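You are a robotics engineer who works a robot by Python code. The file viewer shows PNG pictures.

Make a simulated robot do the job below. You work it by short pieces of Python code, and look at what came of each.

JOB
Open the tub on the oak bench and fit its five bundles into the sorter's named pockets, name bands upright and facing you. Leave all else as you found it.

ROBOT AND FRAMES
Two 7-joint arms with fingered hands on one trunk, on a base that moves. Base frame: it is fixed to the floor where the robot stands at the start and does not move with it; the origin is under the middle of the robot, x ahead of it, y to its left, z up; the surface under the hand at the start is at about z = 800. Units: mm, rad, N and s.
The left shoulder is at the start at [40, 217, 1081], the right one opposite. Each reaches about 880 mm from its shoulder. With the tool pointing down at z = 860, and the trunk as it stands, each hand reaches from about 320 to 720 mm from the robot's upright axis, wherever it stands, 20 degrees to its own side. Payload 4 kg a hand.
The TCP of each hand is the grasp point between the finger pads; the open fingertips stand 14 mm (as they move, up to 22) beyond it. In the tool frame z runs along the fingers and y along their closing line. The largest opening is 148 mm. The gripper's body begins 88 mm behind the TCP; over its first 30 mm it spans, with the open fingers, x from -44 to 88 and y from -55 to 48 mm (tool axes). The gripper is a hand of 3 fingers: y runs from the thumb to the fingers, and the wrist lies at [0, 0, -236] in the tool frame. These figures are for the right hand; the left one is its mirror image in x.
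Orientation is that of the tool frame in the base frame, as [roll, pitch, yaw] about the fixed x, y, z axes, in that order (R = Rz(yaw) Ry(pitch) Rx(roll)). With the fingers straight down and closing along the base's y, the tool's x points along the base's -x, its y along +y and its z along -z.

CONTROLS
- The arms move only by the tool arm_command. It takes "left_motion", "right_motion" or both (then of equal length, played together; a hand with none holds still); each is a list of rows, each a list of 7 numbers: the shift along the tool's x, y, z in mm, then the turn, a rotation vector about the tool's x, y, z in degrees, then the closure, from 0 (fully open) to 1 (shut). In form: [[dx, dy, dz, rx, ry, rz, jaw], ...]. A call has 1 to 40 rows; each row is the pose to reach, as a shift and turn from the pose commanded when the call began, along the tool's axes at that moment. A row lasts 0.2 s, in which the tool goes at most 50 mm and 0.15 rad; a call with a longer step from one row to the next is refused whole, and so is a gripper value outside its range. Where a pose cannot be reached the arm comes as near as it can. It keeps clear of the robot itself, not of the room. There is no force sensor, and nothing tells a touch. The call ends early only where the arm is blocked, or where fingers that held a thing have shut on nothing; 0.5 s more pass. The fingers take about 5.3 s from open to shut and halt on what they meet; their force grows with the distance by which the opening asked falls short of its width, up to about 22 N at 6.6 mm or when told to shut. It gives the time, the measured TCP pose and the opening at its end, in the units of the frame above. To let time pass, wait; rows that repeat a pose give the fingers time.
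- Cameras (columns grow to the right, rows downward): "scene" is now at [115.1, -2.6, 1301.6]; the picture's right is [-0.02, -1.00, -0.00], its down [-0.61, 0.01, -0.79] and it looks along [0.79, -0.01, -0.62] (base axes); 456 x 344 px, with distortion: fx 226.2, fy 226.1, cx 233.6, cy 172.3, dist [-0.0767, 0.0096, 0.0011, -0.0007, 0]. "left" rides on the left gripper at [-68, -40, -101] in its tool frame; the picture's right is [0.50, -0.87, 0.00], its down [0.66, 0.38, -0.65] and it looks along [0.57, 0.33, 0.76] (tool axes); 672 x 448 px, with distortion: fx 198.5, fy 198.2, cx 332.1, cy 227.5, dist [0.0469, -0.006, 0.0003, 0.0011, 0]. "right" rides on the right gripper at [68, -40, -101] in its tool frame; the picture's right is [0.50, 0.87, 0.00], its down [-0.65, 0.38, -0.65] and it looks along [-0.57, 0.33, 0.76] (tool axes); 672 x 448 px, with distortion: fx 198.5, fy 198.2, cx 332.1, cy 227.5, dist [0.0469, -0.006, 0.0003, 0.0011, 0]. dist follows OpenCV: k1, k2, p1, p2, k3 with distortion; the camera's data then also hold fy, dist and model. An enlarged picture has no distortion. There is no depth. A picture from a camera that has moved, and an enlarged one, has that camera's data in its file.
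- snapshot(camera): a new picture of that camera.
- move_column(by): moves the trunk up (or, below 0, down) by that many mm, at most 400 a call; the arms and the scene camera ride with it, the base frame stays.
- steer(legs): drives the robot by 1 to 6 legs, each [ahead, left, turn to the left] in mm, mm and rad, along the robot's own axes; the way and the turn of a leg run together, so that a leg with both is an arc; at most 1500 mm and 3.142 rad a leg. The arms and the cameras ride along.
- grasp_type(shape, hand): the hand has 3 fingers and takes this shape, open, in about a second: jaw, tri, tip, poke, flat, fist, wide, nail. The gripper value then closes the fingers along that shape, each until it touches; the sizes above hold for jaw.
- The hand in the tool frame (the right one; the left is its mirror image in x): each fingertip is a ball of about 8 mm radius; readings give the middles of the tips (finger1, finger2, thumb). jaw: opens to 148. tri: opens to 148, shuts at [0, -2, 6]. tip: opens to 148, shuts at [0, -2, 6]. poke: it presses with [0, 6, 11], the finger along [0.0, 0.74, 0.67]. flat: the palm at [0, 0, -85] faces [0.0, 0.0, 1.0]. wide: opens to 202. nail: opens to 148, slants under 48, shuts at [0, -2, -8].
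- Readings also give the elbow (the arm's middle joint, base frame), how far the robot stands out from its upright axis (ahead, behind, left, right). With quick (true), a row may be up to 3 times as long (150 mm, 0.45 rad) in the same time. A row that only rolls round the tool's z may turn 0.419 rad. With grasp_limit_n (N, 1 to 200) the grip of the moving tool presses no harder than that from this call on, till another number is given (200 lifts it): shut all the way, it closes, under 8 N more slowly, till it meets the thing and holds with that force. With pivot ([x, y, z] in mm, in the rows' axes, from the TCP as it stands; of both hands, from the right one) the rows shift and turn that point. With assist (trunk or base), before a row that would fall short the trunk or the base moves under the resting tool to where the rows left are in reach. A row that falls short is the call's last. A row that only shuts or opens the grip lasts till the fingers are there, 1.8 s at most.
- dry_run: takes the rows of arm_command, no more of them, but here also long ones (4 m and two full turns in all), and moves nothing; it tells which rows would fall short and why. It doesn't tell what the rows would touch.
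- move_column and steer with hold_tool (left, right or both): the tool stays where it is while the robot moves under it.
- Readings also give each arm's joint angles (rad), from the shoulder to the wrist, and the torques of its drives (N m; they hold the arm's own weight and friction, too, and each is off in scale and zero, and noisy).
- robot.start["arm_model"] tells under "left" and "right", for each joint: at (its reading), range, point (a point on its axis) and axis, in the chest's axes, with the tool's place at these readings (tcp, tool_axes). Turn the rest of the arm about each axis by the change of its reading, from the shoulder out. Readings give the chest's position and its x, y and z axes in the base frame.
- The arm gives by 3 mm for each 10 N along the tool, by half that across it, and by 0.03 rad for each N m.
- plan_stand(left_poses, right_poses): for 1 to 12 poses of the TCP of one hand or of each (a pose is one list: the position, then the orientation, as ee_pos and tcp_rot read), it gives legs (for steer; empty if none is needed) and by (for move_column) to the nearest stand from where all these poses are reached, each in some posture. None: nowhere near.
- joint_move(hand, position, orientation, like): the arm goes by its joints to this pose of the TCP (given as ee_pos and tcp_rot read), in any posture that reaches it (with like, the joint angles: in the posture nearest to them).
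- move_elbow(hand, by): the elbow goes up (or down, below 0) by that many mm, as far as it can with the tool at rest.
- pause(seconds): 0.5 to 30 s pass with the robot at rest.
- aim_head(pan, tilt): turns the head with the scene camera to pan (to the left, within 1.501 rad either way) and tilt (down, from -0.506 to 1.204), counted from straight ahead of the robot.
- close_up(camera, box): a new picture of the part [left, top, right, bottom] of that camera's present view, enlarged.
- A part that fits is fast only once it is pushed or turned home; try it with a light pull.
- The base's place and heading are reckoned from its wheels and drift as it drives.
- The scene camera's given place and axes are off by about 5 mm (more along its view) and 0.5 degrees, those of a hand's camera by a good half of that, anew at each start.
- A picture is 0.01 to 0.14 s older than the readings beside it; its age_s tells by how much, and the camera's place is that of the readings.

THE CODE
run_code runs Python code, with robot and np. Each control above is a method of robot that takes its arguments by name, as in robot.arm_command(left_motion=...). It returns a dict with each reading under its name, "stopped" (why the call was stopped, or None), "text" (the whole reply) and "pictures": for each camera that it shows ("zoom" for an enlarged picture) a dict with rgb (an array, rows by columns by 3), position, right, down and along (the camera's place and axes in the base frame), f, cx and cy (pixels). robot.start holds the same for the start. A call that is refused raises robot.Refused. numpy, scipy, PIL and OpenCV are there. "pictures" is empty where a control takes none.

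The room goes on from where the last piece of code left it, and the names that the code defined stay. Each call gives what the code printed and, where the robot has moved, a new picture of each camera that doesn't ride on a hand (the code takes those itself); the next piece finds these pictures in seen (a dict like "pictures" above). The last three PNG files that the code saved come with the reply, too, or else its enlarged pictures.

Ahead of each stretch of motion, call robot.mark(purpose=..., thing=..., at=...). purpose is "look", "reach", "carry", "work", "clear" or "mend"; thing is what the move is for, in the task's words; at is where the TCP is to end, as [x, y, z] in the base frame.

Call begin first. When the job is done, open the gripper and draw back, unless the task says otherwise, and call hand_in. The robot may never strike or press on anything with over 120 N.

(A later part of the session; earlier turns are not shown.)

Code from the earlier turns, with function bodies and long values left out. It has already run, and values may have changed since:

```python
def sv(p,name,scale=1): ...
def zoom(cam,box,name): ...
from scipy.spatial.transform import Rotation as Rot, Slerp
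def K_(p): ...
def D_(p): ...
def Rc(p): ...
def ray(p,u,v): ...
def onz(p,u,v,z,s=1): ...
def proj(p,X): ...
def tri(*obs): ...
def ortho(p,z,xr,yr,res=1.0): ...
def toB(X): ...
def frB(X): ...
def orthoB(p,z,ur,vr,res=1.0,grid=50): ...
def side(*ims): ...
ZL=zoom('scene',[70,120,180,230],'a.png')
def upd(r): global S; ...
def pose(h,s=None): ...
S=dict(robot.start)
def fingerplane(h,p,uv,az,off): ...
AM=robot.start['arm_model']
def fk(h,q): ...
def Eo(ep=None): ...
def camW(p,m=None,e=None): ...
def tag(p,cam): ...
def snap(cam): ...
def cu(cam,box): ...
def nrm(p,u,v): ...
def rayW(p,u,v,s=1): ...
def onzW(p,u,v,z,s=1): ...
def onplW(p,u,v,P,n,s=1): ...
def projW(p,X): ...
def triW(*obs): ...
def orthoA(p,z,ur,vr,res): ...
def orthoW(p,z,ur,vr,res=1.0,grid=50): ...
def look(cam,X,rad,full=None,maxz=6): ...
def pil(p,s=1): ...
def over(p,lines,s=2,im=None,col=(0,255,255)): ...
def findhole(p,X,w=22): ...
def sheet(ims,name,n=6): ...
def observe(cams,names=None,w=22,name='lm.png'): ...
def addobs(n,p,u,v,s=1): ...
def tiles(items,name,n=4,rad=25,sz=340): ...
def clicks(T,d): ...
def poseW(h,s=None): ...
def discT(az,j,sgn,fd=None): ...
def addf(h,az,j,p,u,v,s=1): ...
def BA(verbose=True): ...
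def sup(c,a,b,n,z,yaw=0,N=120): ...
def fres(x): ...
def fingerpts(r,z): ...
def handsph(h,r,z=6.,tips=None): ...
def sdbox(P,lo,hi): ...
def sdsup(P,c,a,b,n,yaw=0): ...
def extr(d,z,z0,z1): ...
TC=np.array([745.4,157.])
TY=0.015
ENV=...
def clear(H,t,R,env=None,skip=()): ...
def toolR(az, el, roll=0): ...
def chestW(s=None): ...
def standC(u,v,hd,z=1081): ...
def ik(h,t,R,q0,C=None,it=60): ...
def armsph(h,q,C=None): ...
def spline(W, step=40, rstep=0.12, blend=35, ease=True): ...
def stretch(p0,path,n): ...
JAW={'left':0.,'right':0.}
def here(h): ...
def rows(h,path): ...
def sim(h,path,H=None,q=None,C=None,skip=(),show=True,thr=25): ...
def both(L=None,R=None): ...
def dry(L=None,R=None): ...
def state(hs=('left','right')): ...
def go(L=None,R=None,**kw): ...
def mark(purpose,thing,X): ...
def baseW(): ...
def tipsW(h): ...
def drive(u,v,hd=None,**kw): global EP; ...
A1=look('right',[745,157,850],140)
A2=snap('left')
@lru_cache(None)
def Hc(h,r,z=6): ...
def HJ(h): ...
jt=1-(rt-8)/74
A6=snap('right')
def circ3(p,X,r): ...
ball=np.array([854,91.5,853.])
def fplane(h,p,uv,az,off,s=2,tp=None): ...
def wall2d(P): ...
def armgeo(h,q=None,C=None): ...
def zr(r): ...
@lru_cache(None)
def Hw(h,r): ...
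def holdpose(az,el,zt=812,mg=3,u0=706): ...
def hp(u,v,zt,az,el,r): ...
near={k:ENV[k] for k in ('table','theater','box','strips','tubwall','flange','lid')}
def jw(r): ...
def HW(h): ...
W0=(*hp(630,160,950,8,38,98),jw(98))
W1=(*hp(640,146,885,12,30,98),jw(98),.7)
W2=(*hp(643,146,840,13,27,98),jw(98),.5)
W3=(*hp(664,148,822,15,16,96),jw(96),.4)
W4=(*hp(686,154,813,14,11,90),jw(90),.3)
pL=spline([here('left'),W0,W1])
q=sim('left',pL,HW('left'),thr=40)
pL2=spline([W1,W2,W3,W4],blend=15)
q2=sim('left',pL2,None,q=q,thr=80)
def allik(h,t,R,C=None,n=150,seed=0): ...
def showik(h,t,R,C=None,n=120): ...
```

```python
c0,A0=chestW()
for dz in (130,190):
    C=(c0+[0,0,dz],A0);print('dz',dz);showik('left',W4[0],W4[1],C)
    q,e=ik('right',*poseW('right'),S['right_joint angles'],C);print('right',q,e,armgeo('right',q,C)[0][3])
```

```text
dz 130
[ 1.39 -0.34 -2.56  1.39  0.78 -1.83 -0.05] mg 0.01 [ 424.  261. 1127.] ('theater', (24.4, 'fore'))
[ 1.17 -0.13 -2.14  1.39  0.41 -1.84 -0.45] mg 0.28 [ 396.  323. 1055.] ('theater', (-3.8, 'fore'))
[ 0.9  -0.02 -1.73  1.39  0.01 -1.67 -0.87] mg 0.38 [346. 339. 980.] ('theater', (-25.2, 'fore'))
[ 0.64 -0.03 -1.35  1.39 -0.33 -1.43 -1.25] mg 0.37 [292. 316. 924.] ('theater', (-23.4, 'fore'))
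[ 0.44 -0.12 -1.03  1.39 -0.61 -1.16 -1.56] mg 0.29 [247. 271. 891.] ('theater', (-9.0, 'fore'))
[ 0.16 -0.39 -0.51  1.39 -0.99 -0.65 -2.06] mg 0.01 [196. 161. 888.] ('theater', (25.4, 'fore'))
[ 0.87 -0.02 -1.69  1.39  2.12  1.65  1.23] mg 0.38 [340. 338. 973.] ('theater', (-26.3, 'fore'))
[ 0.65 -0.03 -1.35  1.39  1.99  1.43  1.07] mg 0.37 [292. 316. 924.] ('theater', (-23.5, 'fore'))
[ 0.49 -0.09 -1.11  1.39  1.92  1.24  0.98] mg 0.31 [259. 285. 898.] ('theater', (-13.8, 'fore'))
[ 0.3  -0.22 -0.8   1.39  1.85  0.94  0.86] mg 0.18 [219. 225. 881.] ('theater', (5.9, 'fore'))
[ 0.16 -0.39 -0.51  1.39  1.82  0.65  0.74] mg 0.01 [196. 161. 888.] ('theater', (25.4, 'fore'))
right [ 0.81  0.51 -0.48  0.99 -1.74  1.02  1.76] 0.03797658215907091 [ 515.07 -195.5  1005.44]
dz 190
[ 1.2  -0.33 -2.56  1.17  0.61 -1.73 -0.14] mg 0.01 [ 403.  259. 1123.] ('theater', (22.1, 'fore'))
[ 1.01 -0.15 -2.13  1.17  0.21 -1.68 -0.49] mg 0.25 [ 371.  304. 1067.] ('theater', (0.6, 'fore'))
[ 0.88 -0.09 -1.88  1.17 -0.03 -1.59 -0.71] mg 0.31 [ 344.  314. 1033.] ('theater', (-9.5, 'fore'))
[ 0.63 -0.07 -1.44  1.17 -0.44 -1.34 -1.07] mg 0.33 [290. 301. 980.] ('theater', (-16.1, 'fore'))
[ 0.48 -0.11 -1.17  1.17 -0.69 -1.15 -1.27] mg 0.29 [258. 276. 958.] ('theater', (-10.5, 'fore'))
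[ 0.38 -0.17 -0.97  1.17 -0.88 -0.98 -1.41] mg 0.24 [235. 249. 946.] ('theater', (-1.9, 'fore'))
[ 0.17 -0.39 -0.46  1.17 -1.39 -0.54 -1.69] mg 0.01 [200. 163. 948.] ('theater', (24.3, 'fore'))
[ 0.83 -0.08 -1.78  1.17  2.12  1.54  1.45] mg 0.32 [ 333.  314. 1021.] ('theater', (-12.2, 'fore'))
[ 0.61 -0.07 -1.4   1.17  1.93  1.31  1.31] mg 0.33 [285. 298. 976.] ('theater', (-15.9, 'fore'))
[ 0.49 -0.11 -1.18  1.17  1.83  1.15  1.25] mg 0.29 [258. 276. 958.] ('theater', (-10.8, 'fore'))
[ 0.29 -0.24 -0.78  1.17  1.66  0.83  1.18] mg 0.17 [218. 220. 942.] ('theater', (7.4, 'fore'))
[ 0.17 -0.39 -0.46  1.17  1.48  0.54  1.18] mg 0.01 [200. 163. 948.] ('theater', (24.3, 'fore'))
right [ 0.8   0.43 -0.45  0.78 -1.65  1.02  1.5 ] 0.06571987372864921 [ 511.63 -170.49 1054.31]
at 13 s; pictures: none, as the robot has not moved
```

```python
def bodyclear(h,q,C):
    sp,lab=armsph(h,q,C);P=(sp[:,:3]-C[0])@C[1]
    d=np.maximum(sdbox(P,[-220,-155,-1200],[222,155,-90]),(np.abs(P[:,0])+np.abs(P[:,1])-325)/1.414)
    return float((d-sp[:,3])[:8].min())
limL=np.array(AM['left']['range']);limR=np.array(AM['right']['range'])
for v0,hd,dz in [(-100,20,0),(-100,20,100),(-100,20,170),(-100,5,0),(-100,5,100),(-100,0,150),(-40,0,0),(-40,0,150),(-160,10,0),(-160,20,100)]:
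    C=standC(115,v0,hd,1081+dz);res=[]
    for q in allik('left',W4[0],W4[1],C,100):
        c=clear(armsph('left',q,C),np.zeros(3),np.eye(3));m=min(x[0] for x in c.values());b=bodyclear('left',q,C);mg=np.minimum(q-limL[:,0],limL[:,1]-q).min()
        res.append((min(m,b+15,mg*150),m,b,mg,q))
    res.sort(key=lambda x:-x[0]);sh=C[0]+C[1]@[35,-216,0]
    print(v0,hd,dz,'R reach',[round(np.linalg.norm(ball-toolR(a,22,180)@[0,-55,242]-sh)) for a in (68,50)])
    for x in res[:3]: print('    env %.0f body %.0f mg %.2f'%x[1:4],x[4],armgeo('left',x[4],C)[0][3].round())
```

```text
-100 20 0 R reach [588, 550]
    env -2 body 126 mg 0.38 [ 1.55  0.3  -2.19  1.91  0.48 -1.78 -0.45] [ 387.  316. 1059.]
    env -4 body 62 mg 0.57 [ 0.51  0.17 -0.74  1.91 -0.05 -1.29 -2.  ] [252. 224. 776.]
    env -4 body 74 mg 0.50 [ 0.58  0.24 -0.85  1.91  2.36  1.35  0.53] [260. 251. 792.]
-100 20 100 R reach [611, 575]
    env 16 body 30 mg 0.53 [ 0.35  0.13 -0.68  1.68 -0.37 -0.92 -2.  ] [210. 191. 847.]
    env 28 body -4 mg 0.42 [ 0.27  0.02 -0.53  1.68 -0.36 -0.81 -2.23] [201. 151. 837.]
    env -3 body 117 mg 0.47 [ 1.25  0.3  -2.09  1.68  0.2  -1.67 -0.54] [ 366.  309. 1057.]
-100 20 170 R reach [636, 601]
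    env 22 body 13 mg 0.49 [ 0.3   0.09 -0.66  1.46 -0.67 -0.7  -1.83] [199. 174. 910.]
    env 8 body 53 mg 0.60 [ 0.41  0.2  -0.9   1.47 -0.6  -0.88 -1.56] [216. 219. 927.]
    env -1 body 103 mg 0.64 [ 1.01  0.3  -1.93  1.46 -0.08 -1.49 -0.66] [ 333.  293. 1053.]
-100 5 0 R reach [646, 608]
    env 2 body 102 mg 0.32 [ 1.56  0.59 -2.25  2.12  0.57 -2.04 -0.29] [ 437.  328. 1061.]
    env -13 body 102 mg 0.40 [ 1.4   0.67 -2.02  2.12  0.47 -2.   -0.5 ] [ 415.  348. 1018.]
    env -13 body 102 mg 0.40 [ 0.38  0.41 -0.59  2.12  2.28  1.46  0.45] [278. 261. 775.]
-100 5 100 R reach [666, 630]
    env 25 body 10 mg 0.44 [ 0.09  0.04 -0.19  1.88  2.41  0.81  0.33] [202. 131. 821.]
    env 16 body 47 mg 0.59 [ 0.14  0.21 -0.38  1.88  2.28  0.96  0.57] [213. 189. 830.]
    env 11 body 58 mg 0.63 [ 0.17  0.26 -0.45  1.88 -0.36 -1.01 -1.97] [219. 207. 836.]
-100 0 150 R reach [700, 664]
    env 35 body 15 mg 0.43 [ 0.01  0.02 -0.07  1.79  2.35  0.62  0.5 ] [192. 121. 867.]
    env 23 body 42 mg 0.57 [ 0.03  0.17 -0.23  1.79  2.2   0.76  0.71] [199. 168. 872.]
    env 14 body 59 mg 0.66 [ 0.06  0.26 -0.34  1.79 -0.55 -0.86 -1.87] [208. 198. 879.]
-40 0 0 R reach [647, 605]
    env 9 body 79 mg 0.32 [ 1.55  0.51 -2.24  2.15  0.83 -2.32 -0.07] [ 487.  332. 1057.]
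    env -10 body 79 mg 0.36 [ 1.31  0.62 -1.91  2.15  0.63 -2.27 -0.41] [457. 364. 991.]
    env -16 body -38 mg 0.27 [ 0.17 -0.13 -0.16  2.15  2.3   1.18 -0.05] [248. 122. 731.]
-40 0 150 R reach [684, 644]
    env 7 body 79 mg 0.44 [ 1.12  0.48 -2.13  1.77  0.38 -2.09 -0.22] [ 452.  321. 1072.]
    env 7 body 19 mg 0.57 [ 0.09  0.17 -0.45  1.77 -0.64 -0.96 -1.81] [218. 222. 874.]
    env 24 body -12 mg 0.39 [ 0.03 -0.01 -0.24  1.77  2.09  0.74  0.66] [198. 164. 868.]
-160 10 0 R reach [649, 616]
    env -1 body 137 mg 0.32 [ 1.57  0.65 -2.24  2.04  0.36 -1.76 -0.45] [ 384.  311. 1065.]
    env -2 body 134 mg 0.47 [ 0.44  0.5  -0.61  2.04  0.05 -1.31 -1.87] [254. 243. 795.]
    env -5 body 137 mg 0.41 [ 0.47  0.53 -0.66  2.04  2.45  1.33  0.59] [257. 254. 804.]
-160 20 100 R reach [633, 601]
    env 34 body 32 mg 0.33 [ 0.3   0.12 -0.45  1.68  2.53  0.74  0.44] [197. 130. 842.]
    env 32 body 38 mg 0.54 [ 0.31  0.14 -0.48  1.68 -0.24 -0.76 -2.26] [197. 138. 844.]
    env 16 body 84 mg 0.69 [ 0.41  0.29 -0.72  1.68 -0.29 -0.88 -1.91] [207. 192. 865.]
at 13 s; pictures: none, as the robot has not moved
```

```python
def tipT(az,r,z=6.): return np.array([r*np.cos(np.radians(az)),r*np.sin(np.radians(az)),z])
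def wallv(u,z,sgn):
    vs=np.linspace(157+sgn*40,157+sgn*100,601);P=np.c_[np.full(601,u),vs,np.full(601,z)];return vs[np.abs(wall2d(P)-8).argmin()]
rR=50;jR=1-(rR-8)/74
PA=np.array([854.8,90.6,852.5]);PB=np.array([0,wallv(770,838,-1),838.]);PB[0]=PA[0]-np.sqrt(3*rR**2-((PA-PB)[1:]**2).sum())
def pairpose(PA,PB,a,b,el):
    e=(PA-PB)/np.linalg.norm(PA-PB);eT=(a-b)/np.linalg.norm(a-b)
    c=np.sin(np.radians(el));azs=np.radians(np.linspace(30,150,1201));Z=np.c_[np.cos(azs)*np.sqrt(1-c*c),np.sin(azs)*np.sqrt(1-c*c),-c*np.ones(1201)];z=Z[np.abs(Z@e).argmin()];z-=e*(z@e);z/=np.linalg.norm(z)
    R=np.c_[e,np.cross(z,e),z]@np.c_[eT,np.cross([0,0,1],eT),[0,0,1]].T;return PA-R@a,R
tR,RR=pairpose(PA,PB,tipT(150,rR),tipT(-90,rR),24);print(PB,tR,RR[:,2],{k:v for k,v in clear(Hc('right',rR),tR,RR).items() if v[0]<40})
t,R=poseW('right')
pR=spline([here('right'),(t+[0,-3,-9],R,jt,.3),(t+[-4,-26,-8],R,jt,.5),(tR+[0,-24,2],RR,jR,.8),(tR+[0,-3,0],RR,jR,.3)],blend=8)
qR=sim('right',pR,HJ('right'),thr=40);print(armgeo('right',qR)[0][3]);dry(R=pR)
for az,el,u in [(-30,20,745),(-35,28,735),(-40,35,725)]:
    RL=toolR(az,el,60);PLf=np.array([u,wallv(u,830,1),830]);tL=PLf-RL@tipT(30,82)
    print(az,el,PLf,{k:v for k,v in clear(Hc('left',82),tL,RL).items() if v[0]<40})
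    pL=spline([here('left'),(tL+[-65,40,25],RL,0),(tL+[-15,15,0],RL,0,.6),(tL+[0,5,0],RL,0,.3)],blend=15)
    qL=sim('left',pL,HJ('left'),thr=40);print(armgeo('left',qL)[0][3]);dry(L=pL)
```

```text
[769.65  84.3  838.  ] [807.65  91.97 870.14] [ 0.    0.91 -0.41] {'table': (30.0, 'f22'), 'strips': (13.3, 'f21'), 'tubwall': (-0.0, 'f22'), 'flange': (0.1, 'f12'), 'lid': (6.4, 'f12')}
right 13 rows; err 0.3 q [ 1.    0.6  -0.59  0.96 -1.7   1.53  2.33] margin [1.96 1.   1.98 0.93 0.97 1.31 0.67] maxdq 0.05 {'frame': (29.6, 'upper', 1), 'strips': (11.4, 'f22', 11), 'tubwall': (3.0, 'f22', 12), 'flange': (-1.3, 'f22', 0), 'lid': (3.1, 'f22', 0), 'table': (30.0, 'f22', 12)}
[ 544.08 -215.1   935.17]
dry: every row is in reach
right fingertips at the last pose, as now bent (base frame): [[786.0, -171.0, 917.0], [834.0, -220.0, 850.0], [743.0, -194.0, 834.0]]
-30 20 [745.  229.2 830. ] {'table': (22.0, 'f12'), 'box': (7.6, 'f00'), 'tubwall': (0.0, 'f12'), 'flange': (1.5, 'f11'), 'lid': (6.4, 'f11')}
left 16 rows; err 0.3 q [ 1.22  0.37 -1.29  1.49 -2.42  0.57 -0.81] margin [1.02 0.77 0.85 0.67 0.38 0.87 1.76] maxdq 0.14 {'theater': (18.8, 'f12', 5), 'box': (-17.0, 'f02', 10), 'rack': (6.9, 'fore', 14), 'flange': (5.7, 'f11', 15), 'lid': (10.6, 'f11', 15), 'tubwall': (5.0, 'f12', 15), 'table': (22.0, 'f12', 14)}
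[342.74 491.14 968.19]
dry: every row is in reach
left fingertips at the last pose, as now bent (base frame): [[857.0, -29.0, 946.0], [776.0, -41.0, 830.0], [748.0, -119.0, 946.0]]
-35 28 [735. 229. 830.] {'table': (22.0, 'f12'), 'box': (17.6, 'f00'), 'tubwall': (-0.0, 'f12'), 'flange': (-0.2, 'f11'), 'lid': (4.4, 'f11')}
left 15 rows; err 0.1 q [ 1.29  0.34 -1.3   1.41 -2.14  0.72 -1.13] margin [1.02 0.74 0.85 0.76 0.64 0.87 1.76] maxdq 0.14 {'theater': (20.1, 'f12', 5), 'box': (-11.0, 'f02', 8), 'flange': (4.4, 'f11', 14), 'lid': (8.8, 'f11', 14), 'tubwall': (5.0, 'f12', 14), 'rack': (28.8, 'fore', 14), 'table': (22.0, 'f12', 13)}
[356.59 482.98 989.52]
dry: every row is in reach
left fingertips at the last pose, as now bent (base frame): [[858.0, -45.0, 939.0], [767.0, -38.0, 830.0], [741.0, -126.0, 939.0]]
-40 35 [725.  228.9 830. ] {'table': (22.0, 'f12'), 'box': (21.7, 'body'), 'tubwall': (0.0, 'f12'), 'flange': (-1.0, 'f11'), 'lid': (3.0, 'f11')}
left 15 rows; err 0.1 q [ 1.34  0.29 -1.3   1.33 -1.99  0.87 -1.37] margin [1.02 0.69 0.85 0.83 0.79 0.87 1.63] maxdq 0.12 {'theater': (20.3, 'f12', 5), 'box': (-4.2, 'f02', 8), 'flange': (3.1, 'f11', 14), 'lid': (7.3, 'f11', 14), 'table': (22.0, 'f12', 13), 'tubwall': (5.0, 'f12', 14)}
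[ 369.39  470.96 1005.92]
dry: every row is in reach
left fingertips at the last pose, as now bent (base frame): [[854.0, -61.0, 931.0], [757.0, -35.0, 830.0], [730.0, -131.0, 931.0]]
at 13 s; pictures: scene
```

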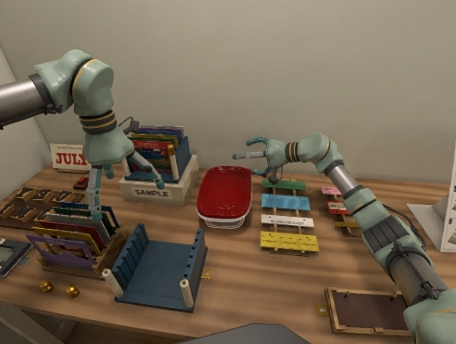

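```python
print('finial',triW((ZL,1065,112,3),(A6,1195,52,2)),'box top',triW((ZL,1163,449,3),(A1,968,640,2)),'wall back top',triW((ZL,1216,52,3),(A6,853,281,2)),'red top',triW((ZL,1078,77,3),(A6,1118,121,2)))
print('rack blue',triW((ZL,577,561,3),(A2,533,350,2)), onzW(ZL,577,561,915,3),onzW(ZL,499,648,915,3))
ENV['box']=lambda P:np.minimum(np.minimum(sdbox(P,[728,288,800],[925,500,872]),sdbox(P,[738,298,860],[915,490,975])),sdbox(P,[738,298,860],[915,490,1003]))
C=(c0+[0,0,80],A0)
for az,el,u,rl in [(-35,33,735,62),(-38,36,730,55),(-33,40,735,50)]:
    jl=1-(rl-8)/74
    RL=toolR(az,el,60);PLf=np.array([u,wallv(u,832,1),832]);tL=PLf-RL@tipT(30,rl)
    print(az,el,PLf,{k:v for k,v in clear(Hc('left',rl),tL,RL).items() if v[0]<40})
    pL=spline([here('left'),(tL+[-75,25,20],RL,jl),(tL+[-25,14,0],RL,jl,.6),(tL+[0,5,0],RL,jl,.3)],blend=15)
    qL=sim('left',pL,HJ('left'),thr=60,C=C);print(armgeo('left',qL,C)[0][3])
qR=sim('right',pR,HJ('right'),thr=60,C=C)
```

```text
finial (array([ 749.95,  313.28, 1003.99]), [0.1, 0.1]) box top (array([725.99, 289.41, 879.3 ]), [0.6, 0.6]) wall back top (array([895.69, 309.64, 964.26]), [0.9, 0.9]) red top (array([ 774.95,  317.45, 1005.92]), [0.3, 0.3])
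rack blue (array([576.51, 422.26, 927.97]), [2.6, 2.6]) [591.58 432.51 915.  ] [547.72 431.75 915.  ]
-35 33 [735.  229.3 832. ] {'table': (24.0, 'f12'), 'box': (12.3, 'f00'), 'tubwall': (0.0, 'f12'), 'flange': (8.0, 'f11'), 'lid': (13.4, 'f11')}
left 15 rows; err 0.3 q [ 1.21  0.3  -1.41  1.3  -2.09  0.61 -1.18] margin [1.02 0.7  0.85 0.75 0.52 0.87 1.76] maxdq 0.20 {'rack': (43.5, 'f02', 1), 'theater': (22.7, 'f12', 4), 'box': (-1.3, 'f00', 11), 'tubwall': (5.0, 'f12', 14), 'flange': (11.8, 'f11', 14), 'lid': (17.2, 'f11', 14), 'table': (24.0, 'f12', 12)}
[ 354.83  469.33 1039.22]
-38 36 [730.  229.2 832. ] {'table': (24.0, 'f12'), 'box': (14.3, 'f00'), 'tubwall': (0.0, 'f12'), 'flange': (10.8, 'f11'), 'lid': (15.7, 'f22')}
left 16 rows; err 0.3 q [ 1.21  0.3  -1.4   1.27 -2.    0.69 -1.34] margin [1.02 0.7  0.85 0.78 0.61 0.87 1.66] maxdq 0.19 {'rack': (42.3, 'f02', 1), 'theater': (21.6, 'f12', 5), 'box': (2.9, 'f00', 12), 'lid': (15.7, 'f22', 14), 'tubwall': (5.0, 'f12', 15), 'flange': (13.0, 'f12', 11), 'table': (24.0, 'f12', 13)}
[ 356.44  467.49 1040.12]
-33 40 [735.  229.3 832. ] {'table': (24.0, 'f12'), 'box': (14.3, 'body'), 'tubwall': (0.0, 'f12'), 'flange': (8.7, 'f11'), 'lid': (6.5, 'f22')}
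left 18 rows; err 0.2 q [ 1.24  0.26 -1.43  1.26 -2.15  0.75 -1.15] margin [1.02 0.66 0.85 0.8  0.51 0.87 1.76] maxdq 0.18 {'rack': (40.5, 'f02', 2), 'theater': (22.7, 'f12', 6), 'box': (2.9, 'f00', 14), 'lid': (6.5, 'f22', 15), 'tubwall': (5.0, 'f12', 17), 'flange': (12.6, 'f12', 13), 'table': (24.0, 'f12', 15)}
[ 366.06  457.88 1048.97]
right 13 rows; err 0.2 q [ 0.94  0.54 -0.6   0.77 -1.67  1.51  2.12] margin [1.97 0.94 1.97 0.73 0.97 1.33 0.88] maxdq 0.23 {'table': (30.0, 'f22', 12), 'wall': (46.8, 'f12', 0), 'strips': (11.4, 'f22', 11), 'tubwall': (3.0, 'f22', 12), 'flange': (-1.3, 'f22', 0), 'lid': (3.1, 'f22', 0)}
at 13 s; pictures: none, as the robot has not moved
```

```python
ENV['box']=lambda P:np.minimum.reduce([sdbox(P,[725,288,800],[925,500,880]),sdbox(P,[735,301,860],[905,490,890]),sdbox(P,[758,308,860],[898,490,1007]),sdbox(P,[738,302,860],[762,326,1016])])
ENV['rack']=lambda P:sdbox(P,[440,412,800],[620,600,930])
for az,el,u,rl,ro in [(-35,30,730,62,72),(-40,30,728,62,70),(-42,32,725,60,68),(-35,30,735,66,75)]:
    jl=1-(rl-8)/74
    RL=toolR(az,el,ro);PLf=np.array([u,wallv(u,832,1),832]);tL=PLf-RL@tipT(30,rl)
    print(az,el,PLf,{k:v for k,v in clear(Hc('left',rl),tL,RL).items() if v[0]<40})
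    pL=spline([here('left'),(tL+[-75,18,25],RL,jl),(tL+[-25,8,0],RL,jl,.6),(tL+[0,4,0],RL,jl,.3)],blend=15)
    qL=sim('left',pL,HJ('left'),thr=60,C=C)
```

```text
-35 30 [730.  229.2 832. ] {'table': (24.0, 'f12'), 'box': (32.1, 'f00'), 'tubwall': (0.0, 'f12'), 'flange': (10.5, 'f11'), 'lid': (16.0, 'f11')}
left 16 rows; err 0.3 q [ 1.23  0.34 -1.51  1.4  -2.21  0.49 -1.15] margin [1.02 0.75 0.85 0.66 0.37 0.87 1.76] maxdq 0.19 {'rack': (45.6, 'fore', 13), 'theater': (23.5, 'f12', 5), 'box': (27.7, 'f00', 13), 'tubwall': (4.0, 'f12', 15), 'flange': (6.6, 'f12', 11), 'lid': (12.5, 'f12', 10), 'table': (24.0, 'f12', 14)}
-40 30 [728.  229.2 832. ] {'table': (24.0, 'f12'), 'box': (28.9, 'f00'), 'tubwall': (0.0, 'f12'), 'flange': (12.0, 'f11'), 'lid': (17.8, 'f11')}
left 16 rows; err 0.3 q [ 1.21  0.35 -1.46  1.35 -1.91  0.51 -1.48] margin [1.02 0.75 0.85 0.69 0.56 0.87 1.52] maxdq 0.19 {'rack': (43.6, 'fore', 13), 'theater': (22.8, 'f12', 5), 'box': (25.0, 'f00', 15), 'tubwall': (4.0, 'f12', 15), 'flange': (6.7, 'f12', 11), 'lid': (12.9, 'f12', 11), 'table': (24.0, 'f12', 14)}
-42 32 [725.  229.1 832. ] {'table': (24.0, 'f12'), 'box': (27.9, 'f00'), 'tubwall': (-0.0, 'f12'), 'flange': (12.6, 'f11'), 'lid': (18.4, 'f11')}
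left 16 rows; err 0.3 q [ 1.2   0.33 -1.41  1.32 -1.86  0.59 -1.59] margin [1.02 0.74 0.85 0.71 0.63 0.87 1.41] maxdq 0.19 {'rack': (45.5, 'f02', 0), 'theater': (23.1, 'f12', 5), 'box': (23.9, 'f00', 15), 'tubwall': (4.0, 'f12', 15), 'flange': (7.2, 'f12', 11), 'lid': (13.4, 'f12', 11), 'table': (24.0, 'f12', 14)}
-35 30 [735.  229.3 832. ] {'table': (24.0, 'f12'), 'box': (32.6, 'f11'), 'tubwall': (0.0, 'f12'), 'flange': (8.2, 'f11'), 'lid': (13.5, 'f11')}
left 16 rows; err 0.3 q [ 1.25  0.33 -1.53  1.39 -2.2   0.48 -1.18] margin [1.02 0.73 0.85 0.67 0.37 0.87 1.76] maxdq 0.19 {'rack': (46.4, 'f02', 0), 'theater': (22.8, 'f12', 5), 'box': (29.2, 'f11', 15), 'tubwall': (4.0, 'f12', 15), 'flange': (6.0, 'f12', 11), 'lid': (11.8, 'f12', 10), 'table': (24.0, 'f12', 14)}
at 13 s; pictures: none, as the robot has not moved
```

```python
t,R=poseW('right')
mark('reach','tub',tR)
go(R=spline([here('right'),(t+[0,-2,-10],R,jt,.3),(t+[-4,-26,-9],R,jt,.5)],blend=6))
r=upd(robot.move_column(by=80,hold_tool='both'));print(r['stopped'],r['chest position']);state()
rl=62;jl=1-(rl-8)/74;RL=toolR(-40,30,70);PLf=np.array([730,wallv(730,832,1),832]);tL=PLf-RL@tipT(30,rl)
pL=spline([here('left'),(tL+[-75,18,40],RL,jl),(tL+[-28,13,0],RL,jl,.6),(tL+[-10,10,0],RL,jl,.3)],blend=15)
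pR=spline([here('right'),(tR+[0,-26,3],RR,jR,.8),(tR+[0,-12,0],RR,jR,.3)],blend=8)
sim('left',pL,HJ('left'),thr=50);sim('right',pR,HJ('right'),thr=50);dry(pL,pR)
```

```text
right miss [ 0.84  1.02 -0.5 ] [-0.11  0.04 -0.12]
right W [855.18  80.97 907.  ] z [ 0.35  0.86 -0.37] gap 93.4 [[47.9, 26.4, 5.6], [-47.9, 27.1, 5.8], [-0.5, -54.6, 6.0]] q [0.915, 0.665, -0.501, 1.274, -1.852, 1.129, 2.082] tau [18.68, 6.08, 5.64, 3.51, 0.48, -0.01, 0.08]
None [122.9, 17.4, 1156.0]
left W [572.21 365.99 991.  ] z [-0.  0. -1.] gap 148.2 [[-70.9, 41.3, 6.6], [71.1, 41.5, 6.1], [-0.5, -81.4, 7.1]] q [1.803, 0.456, -1.717, 1.518, -1.958, 1.866, -1.119] tau [19.71, -0.63, 8.21, -0.63, -0.08, 0.19, -0.01]
right W [855.18  80.97 907.1 ] z [ 0.34  0.86 -0.37] gap 93.5 [[47.9, 26.4, 5.6], [-47.9, 27.1, 5.8], [-0.3, -54.4, 5.3]] q [0.803, 0.602, -0.456, 1.168, -1.803, 1.073, 1.901] tau [18.32, 6.64, 4.56, 3.77, 0.39, -0.11, 0.07]
left 16 rows; err 0.2 q [ 1.21  0.38 -1.44  1.39 -1.94  0.53 -1.46] margin [1.16 0.78 0.85 0.69 0.58 1.   1.54] maxdq 0.14 {'rack': (41.8, 'fore', 13), 'theater': (28.6, 'f12', 5), 'box': (20.9, 'f00', 15), 'tubwall': (10.2, 'f12', 15), 'flange': (6.0, 'f12', 11), 'lid': (7.2, 'f12', 11), 'table': (24.0, 'f12', 14)}
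right 11 rows; err 0.1 q [ 0.94  0.55 -0.58  0.78 -1.68  1.53  2.11] margin [1.95 0.95 1.99 0.74 1.06 1.33 0.89] maxdq 0.06 {'table': (30.0, 'f22', 10), 'strips': (10.2, 'f22', 10), 'tubwall': (12.0, 'f22', 10), 'flange': (8.9, 'f12', 10), 'lid': (13.1, 'f12', 10)}
dry: every row is in reach
left fingertips at the last pose, as now bent (base frame): [[828.0, -52.0, 931.0], [753.0, -17.0, 815.0], [700.0, -110.0, 910.0]]
right fingertips at the last pose, as now bent (base frame): [[782.0, -179.0, 917.0], [830.0, -228.0, 850.0], [740.0, -202.0, 835.0]]
at 16 s; pictures: scene
```

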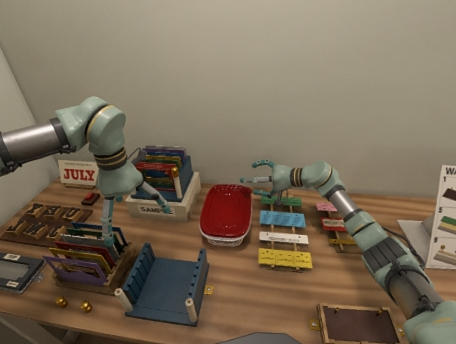

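```python
pL=spline([here('left'),(tL+[-82,24,35],RL,jl),(tL+[-40,16,0],RL,jl,.6),(tL+[-10,10,0],RL,jl,.3)],blend=15)
sim('left',pL,HJ('left'),thr=50)
mark('reach','tub',tL)
go(pL,pR)
def tublines(): return [sup(TC,119,79.5,3.5,865,TY),sup(TC,126.5,81,3.1,863,TY),sup(TC,98.5,61,4.3,803.8,TY)]
Zs=look('scene',[760,157,860],190);over(Zs,tublines(),3).save('a.png')
side(pil(snap('left')),pil(snap('right'))).save('b.png')
print(tipsW('left'),tipsW('right'),S['left_elbow'],S['right_elbow'])
```

```text
left 17 rows; err 0.2 q [ 1.21  0.38 -1.45  1.39 -1.94  0.52 -1.46] margin [1.16 0.78 0.85 0.67 0.58 1.   1.54] maxdq 0.14 {'rack': (40.3, 'fore', 13), 'theater': (25.2, 'f12', 5), 'box': (20.9, 'f00', 15), 'flange': (11.7, 'f12', 12), 'lid': (14.9, 'f12', 11), 'tubwall': (10.2, 'f12', 16), 'table': (24.0, 'f12', 14)}
left miss [-2.02  1.62  0.92] [-0.13 -0.07  0.2 ]
right miss [0.74 0.81 0.46] [ 0.1   0.2  -0.28]
left W [730.47 216.29 888.8 ] z [ 0.67 -0.56 -0.5 ] gap 107.1 [[-52.5, 30.6, 6.8], [53.2, 31.0, 6.1], [-0.3, -62.1, 5.6]] q [1.206, 0.393, -1.445, 1.431, -1.99, 0.524, -1.41] tau [20.28, -0.45, 8.43, 2.95, -0.14, -0.28, 0.16]
right W [808.39  80.79 870.6 ] z [ 0.    0.91 -0.41] gap 84.1 [[42.6, 25.2, 6.2], [-43.0, 24.5, 5.9], [-0.2, -50.3, 6.1]] q [0.916, 0.569, -0.576, 0.843, -1.667, 1.499, 2.164] tau [19.85, 4.96, 4.32, 3.1, 0.66, 0.35, -0.01]
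[[779.79 236.04 919.08]
 [718.32 240.58 833.2 ]
 [705.16 161.58 904.73]] [[800.15 106.26 912.69]
 [854.89  79.09 852.75]
 [770.14  73.31 838.22]] [487.7, 348.9, 1037.8] [422.3, -382.5, 984.8]
at 20 s; pictures: scene, a.png, b.png
```

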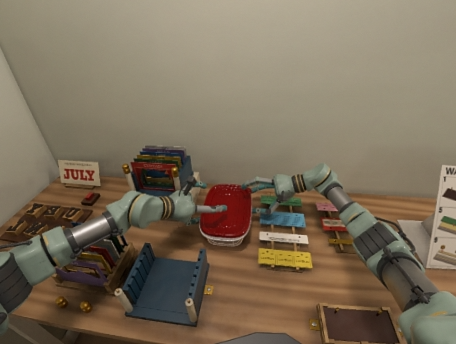

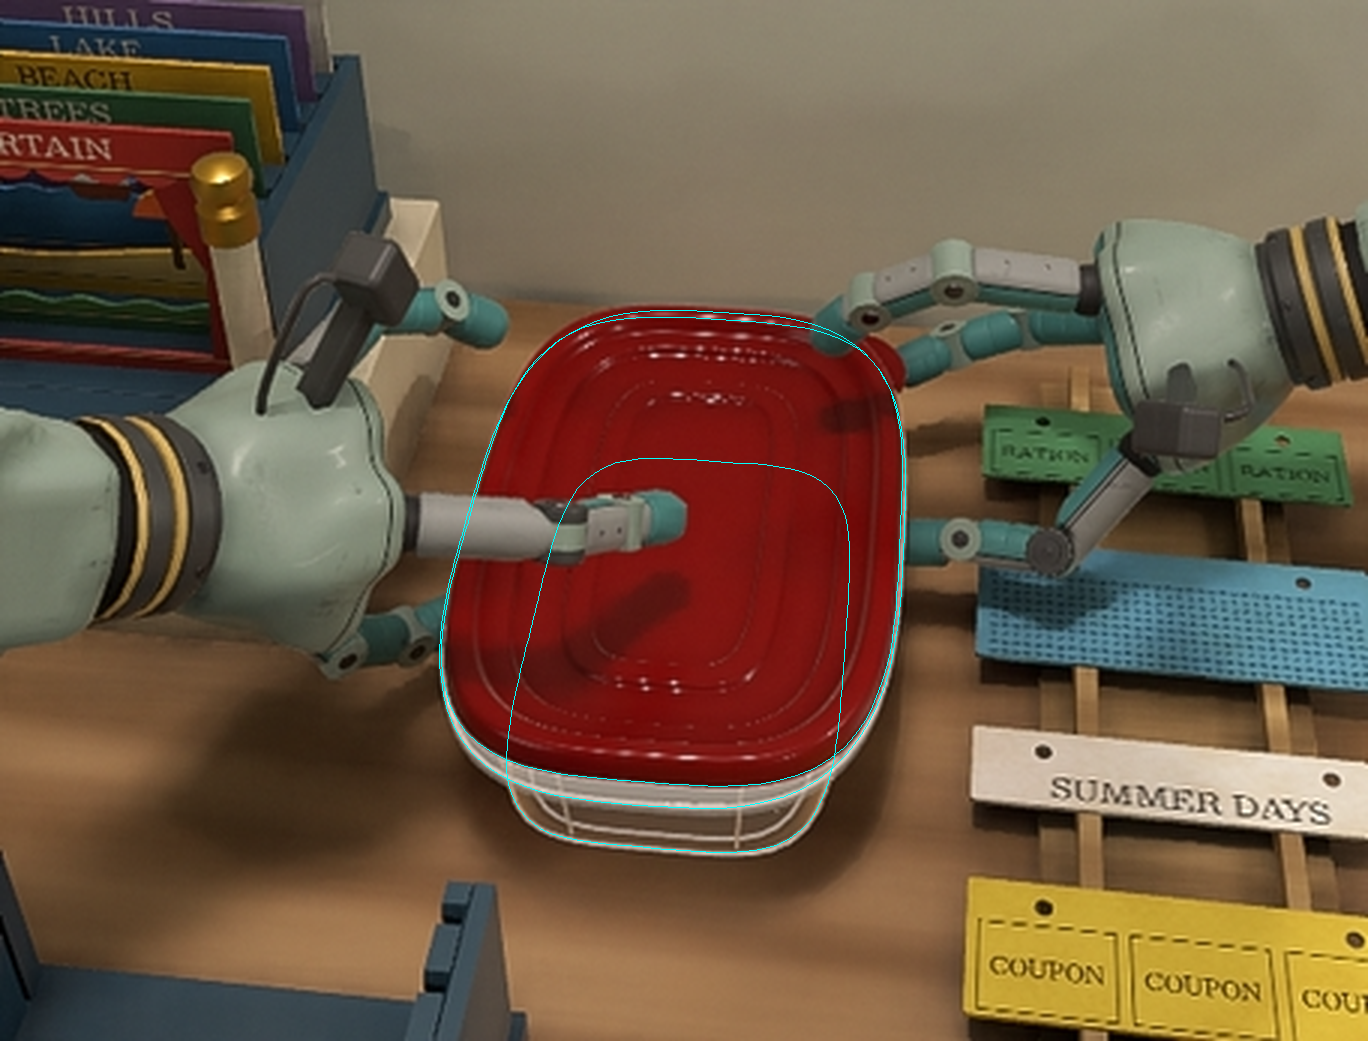

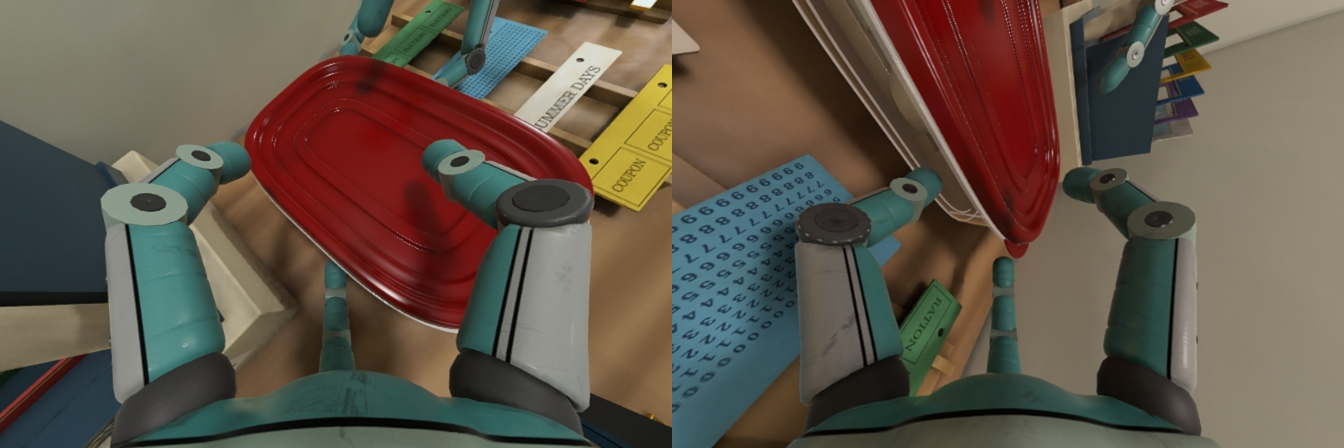

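```python
CMD={}
def rows(h,path,cmd=False):
    t0,R0=CMD[h][:2] if cmd else poseW(h)
    return [[*map(float,R0.T@(t-t0)),*map(float,np.degrees(Rot.from_matrix(R0.T@R).as_rotvec())),j] for t,R,j in path]
def both(L=None,R=None,cmd=False):
    if L and R and len(L)!=len(R):
        n=max(len(L),len(R));L=stretch(CMD['left'] if cmd else here('left'),L,n);R=stretch(CMD['right'] if cmd else here('right'),R,n)
    return {h:p for h,p in (('left',L),('right',R)) if p}
def go(L=None,R=None,cmd=False,**kw):
    P=both(L,R,cmd);n=len(next(iter(P.values())));m=int(np.ceil(n/np.ceil(n/40)))
    for i in range(0,n,m):
        r=upd(robot.arm_command(**{h+'_motion':rows(h,p[i:i+m],cmd or i>0) for h,p in P.items()},**kw))
        for h,p in P.items(): CMD[h]=p[i:i+m][-1];JAW[h]=CMD[h][2]
        if r['stopped']: print('STOPPED',r['stopped']);break
    for h,p in P.items():
        t,R_=poseW(h);print(h,'miss',t-p[-1][0],np.degrees(Rot.from_matrix(R_@p[-1][1].T).as_rotvec()))
    state(P.keys());return r
def force(h,tau0,X):
    p,ax=armgeo(h);J=np.cross(ax,X-p);dt=np.array(S[h+'_joint torques'])-tau0;w=1/np.array([.5,.5,.4,.3,.1,.1,.06])
    return np.linalg.lstsq(J/1000*w[:,None],dt*w,rcond=None)[0]   # force the hand exerts
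tauL=np.array(S['left_joint torques']);tauR=np.array(S['right_joint torques'])
mark('work','tub (hold)',tL)
pL=spline([here('left'),(tL+[2,1,0],RL,jl),(tL+[5,-10,-2],RL,jl,.6)],step=6,blend=3)
pR=spline([here('right'),(tR+[0,-1,0],RR,jR,.8),(tR+[-1,6,-2],RR,jR,.4)],step=6,blend=3)
go(pL,pR)
print(tipsW('left')[1],tipsW('right')[1:],force('left',tauL,tipsW('left')[1]),force('right',tauR,tipsW('right')[2]))
Zs=look('scene',[770,157,860],150);Zr=look('right',[830,90,855],50);side(over(Zs,tublines(),1.5),pil(Zr)).save('a.png')
```

```text
left miss [-1.02  4.22  0.42] [ 1.11  0.29 -0.01]
right miss [-0.6  -6.64 -0.24] [-0.64 -0.4   0.63]
left W [746.47 198.89 886.3 ] z [ 0.66 -0.55 -0.51] gap 110.2 [[-52.5, 30.6, 6.8], [55.8, 35.9, 4.8], [-0.3, -62.1, 5.6]] q [1.225, 0.325, -1.461, 1.354, -1.984, 0.539, -1.426] tau [19.37, -6.84, 7.63, 5.11, 0.68, -0.95, 0.34]
right W [806.05  91.34 867.9 ] z [-0.01  0.91 -0.42] gap 85.4 [[42.6, 25.2, 6.2], [-43.0, 24.5, 5.9], [0.6, -51.9, 5.8]] q [0.932, 0.548, -0.597, 0.827, -1.677, 1.497, 2.154] tau [20.88, -1.16, 3.53, 5.14, 1.7, 0.81, 0.2]
[733.99 229.36 828.5 ] [[852.76  90.15 850.55]
 [766.54  82.36 834.95]] [ 4.9  -9.04 -3.42] [-1.69  8.97 -0.32]
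at 23 s; pictures: scene, a.png
```

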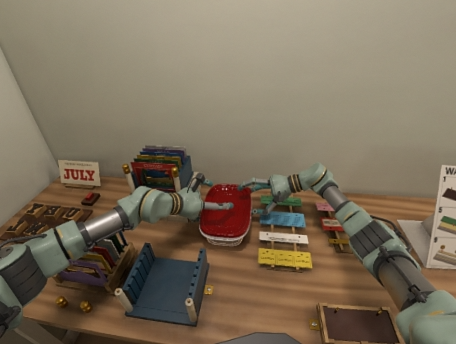

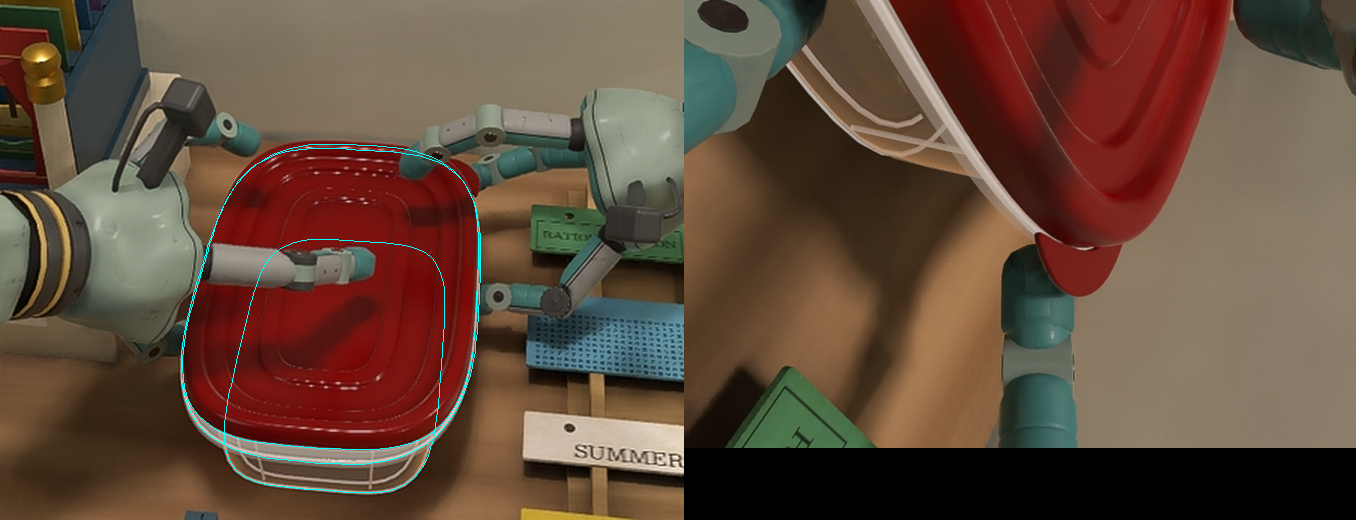

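```python
def pry(dv,dz,dB=0):
    A=PA+[-1,6+dv,-2+dz];B=PB+[-1,7+dv,-2-dB];r_=np.linalg.norm(A-B)/np.sqrt(3)
    return (*pairpose(A,B,tipT(150,r_),tipT(-90,r_),24),1-(r_-8)/74)
mark('work','tub lid tab',pry(4,16,2)[0])
pL=spline([CMD['left'],(tL+[6,-18,-2],RL,jl)],step=3,ease=False);pR=spline([CMD['right'],pry(4,4)],step=3,ease=False)
P=both(pL,pR,True);p2=spline([pry(4,4),pry(4,16,2)],step=3,rstep=.035,ease=False)
go(P['left']+[P['left'][-1]]*len(p2),P['right']+p2,cmd=True)
def show():
    print(tipsW('left')[1],tipsW('right')[1:],force('left',tauL,tipsW('left')[1]),force('right',tauR,tipsW('right')[2]))
    Zs=look('scene',[770,157,860],150);Zr=look('right',[830,90,855],50);side(over(Zs,tublines(),1.5),pil(Zr)).save('a.png')
show()
```

```text
left miss [ 0.31  9.99 -1.28] [2.28 0.45 0.08]
right miss [  1.18 -10.47  -2.66] [-1.54  0.1   0.38]
left W [748.79 196.66 884.6 ] z [ 0.66 -0.54 -0.53] gap 109.2 [[-52.5, 30.6, 6.8], [55.1, 31.4, 5.1], [-0.3, -62.1, 5.6]] q [1.234, 0.314, -1.47, 1.349, -2.016, 0.552, -1.407] tau [18.34, -13.23, 9.06, 9.61, 1.88, -1.91, 0.75]
right W [802.67  92.96 872.2 ] z [ 0.09  0.9  -0.43] gap 78.2 [[33.7, 20.9, 4.6], [-42.7, 22.6, 5.7], [-0.1, -49.1, 4.4]] q [0.836, 0.599, -0.55, 1.066, -1.714, 1.326, 2.217] tau [20.05, -6.41, 3.64, 8.45, 3.09, 1.13, 0.31]
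[734.6  224.29 829.07] [[850.31  89.93 862.84]
 [772.03  83.06 834.87]] [  5.25 -18.83  -1.77] [-2.68 17.8   0.26]
at 25 s; pictures: scene, a.png
```

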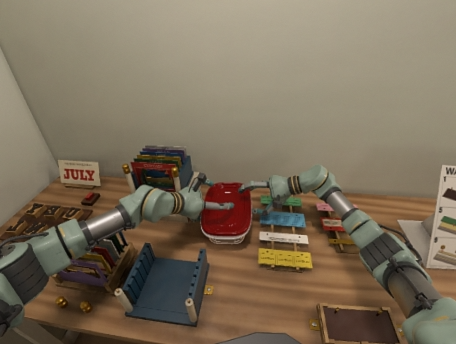

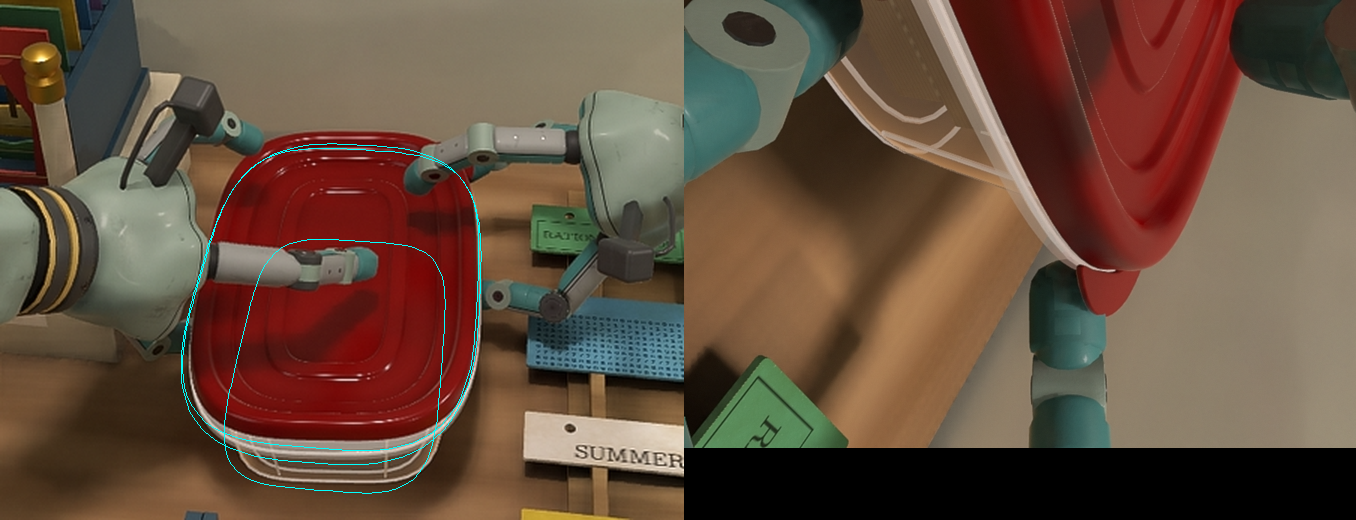

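```python
print(CMD['right'][2],S['text'][-900:])
Zs=look('scene',[745,157,850],130);over(Zs,tublines(),3).save('a.png')
Zr=snap('right');over(Zr,tublines(),2).save('b.png')
Zl=look('left',[745,157,860],130);over(Zl,tublines(),2).save('c.png')
```

```text
0.3958378289498419 .016, 0.552, -1.407]
left_joint torques: [18.34, -13.23, 9.06, 9.61, 1.88, -1.91, 0.75]
left_elbow: [495.6, 319.4, 1042.1]
right_ee_pos: [782.9, -193.8, 872.2]
right_tcp_rot: [2.11, -0.574, 2.368]
right_finger_gap: 78.2
right_shape: jaw
right_fingertips: [[33.7, 20.9, 4.6], [-42.7, 22.6, 5.7], [-0.1, -49.1, 4.4]]
right_joint angles: [0.836, 0.599, -0.55, 1.066, -1.714, 1.326, 2.217]
right_joint torques: [20.05, -6.41, 3.64, 8.45, 3.09, 1.13, 0.31]
right_elbow: [406.7, -392.6, 967.1]
left joints allow a turn about the tool's z of: [3.142, -5.236]
right joints allow a turn about the tool's z of: [0.873, -5.061]
trunk travel left (down, up): [-330.0, 175.0]
robot x, y, heading: [121.9, 14.0, -0.002]
stands out: [726.0, 276.0, 370.0, 487.0]
chest position: [123.1, 17.3, 1155.9]
chest axes: [[1.0, -0.0013, -0.0053], [0.0013, 1.0, 0.0009], [0.0053, -0.0009, 1.0]]
head pan, tilt: [-0.251, 0.62]
at 25 s; pictures: a.png, b.png, c.png
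```

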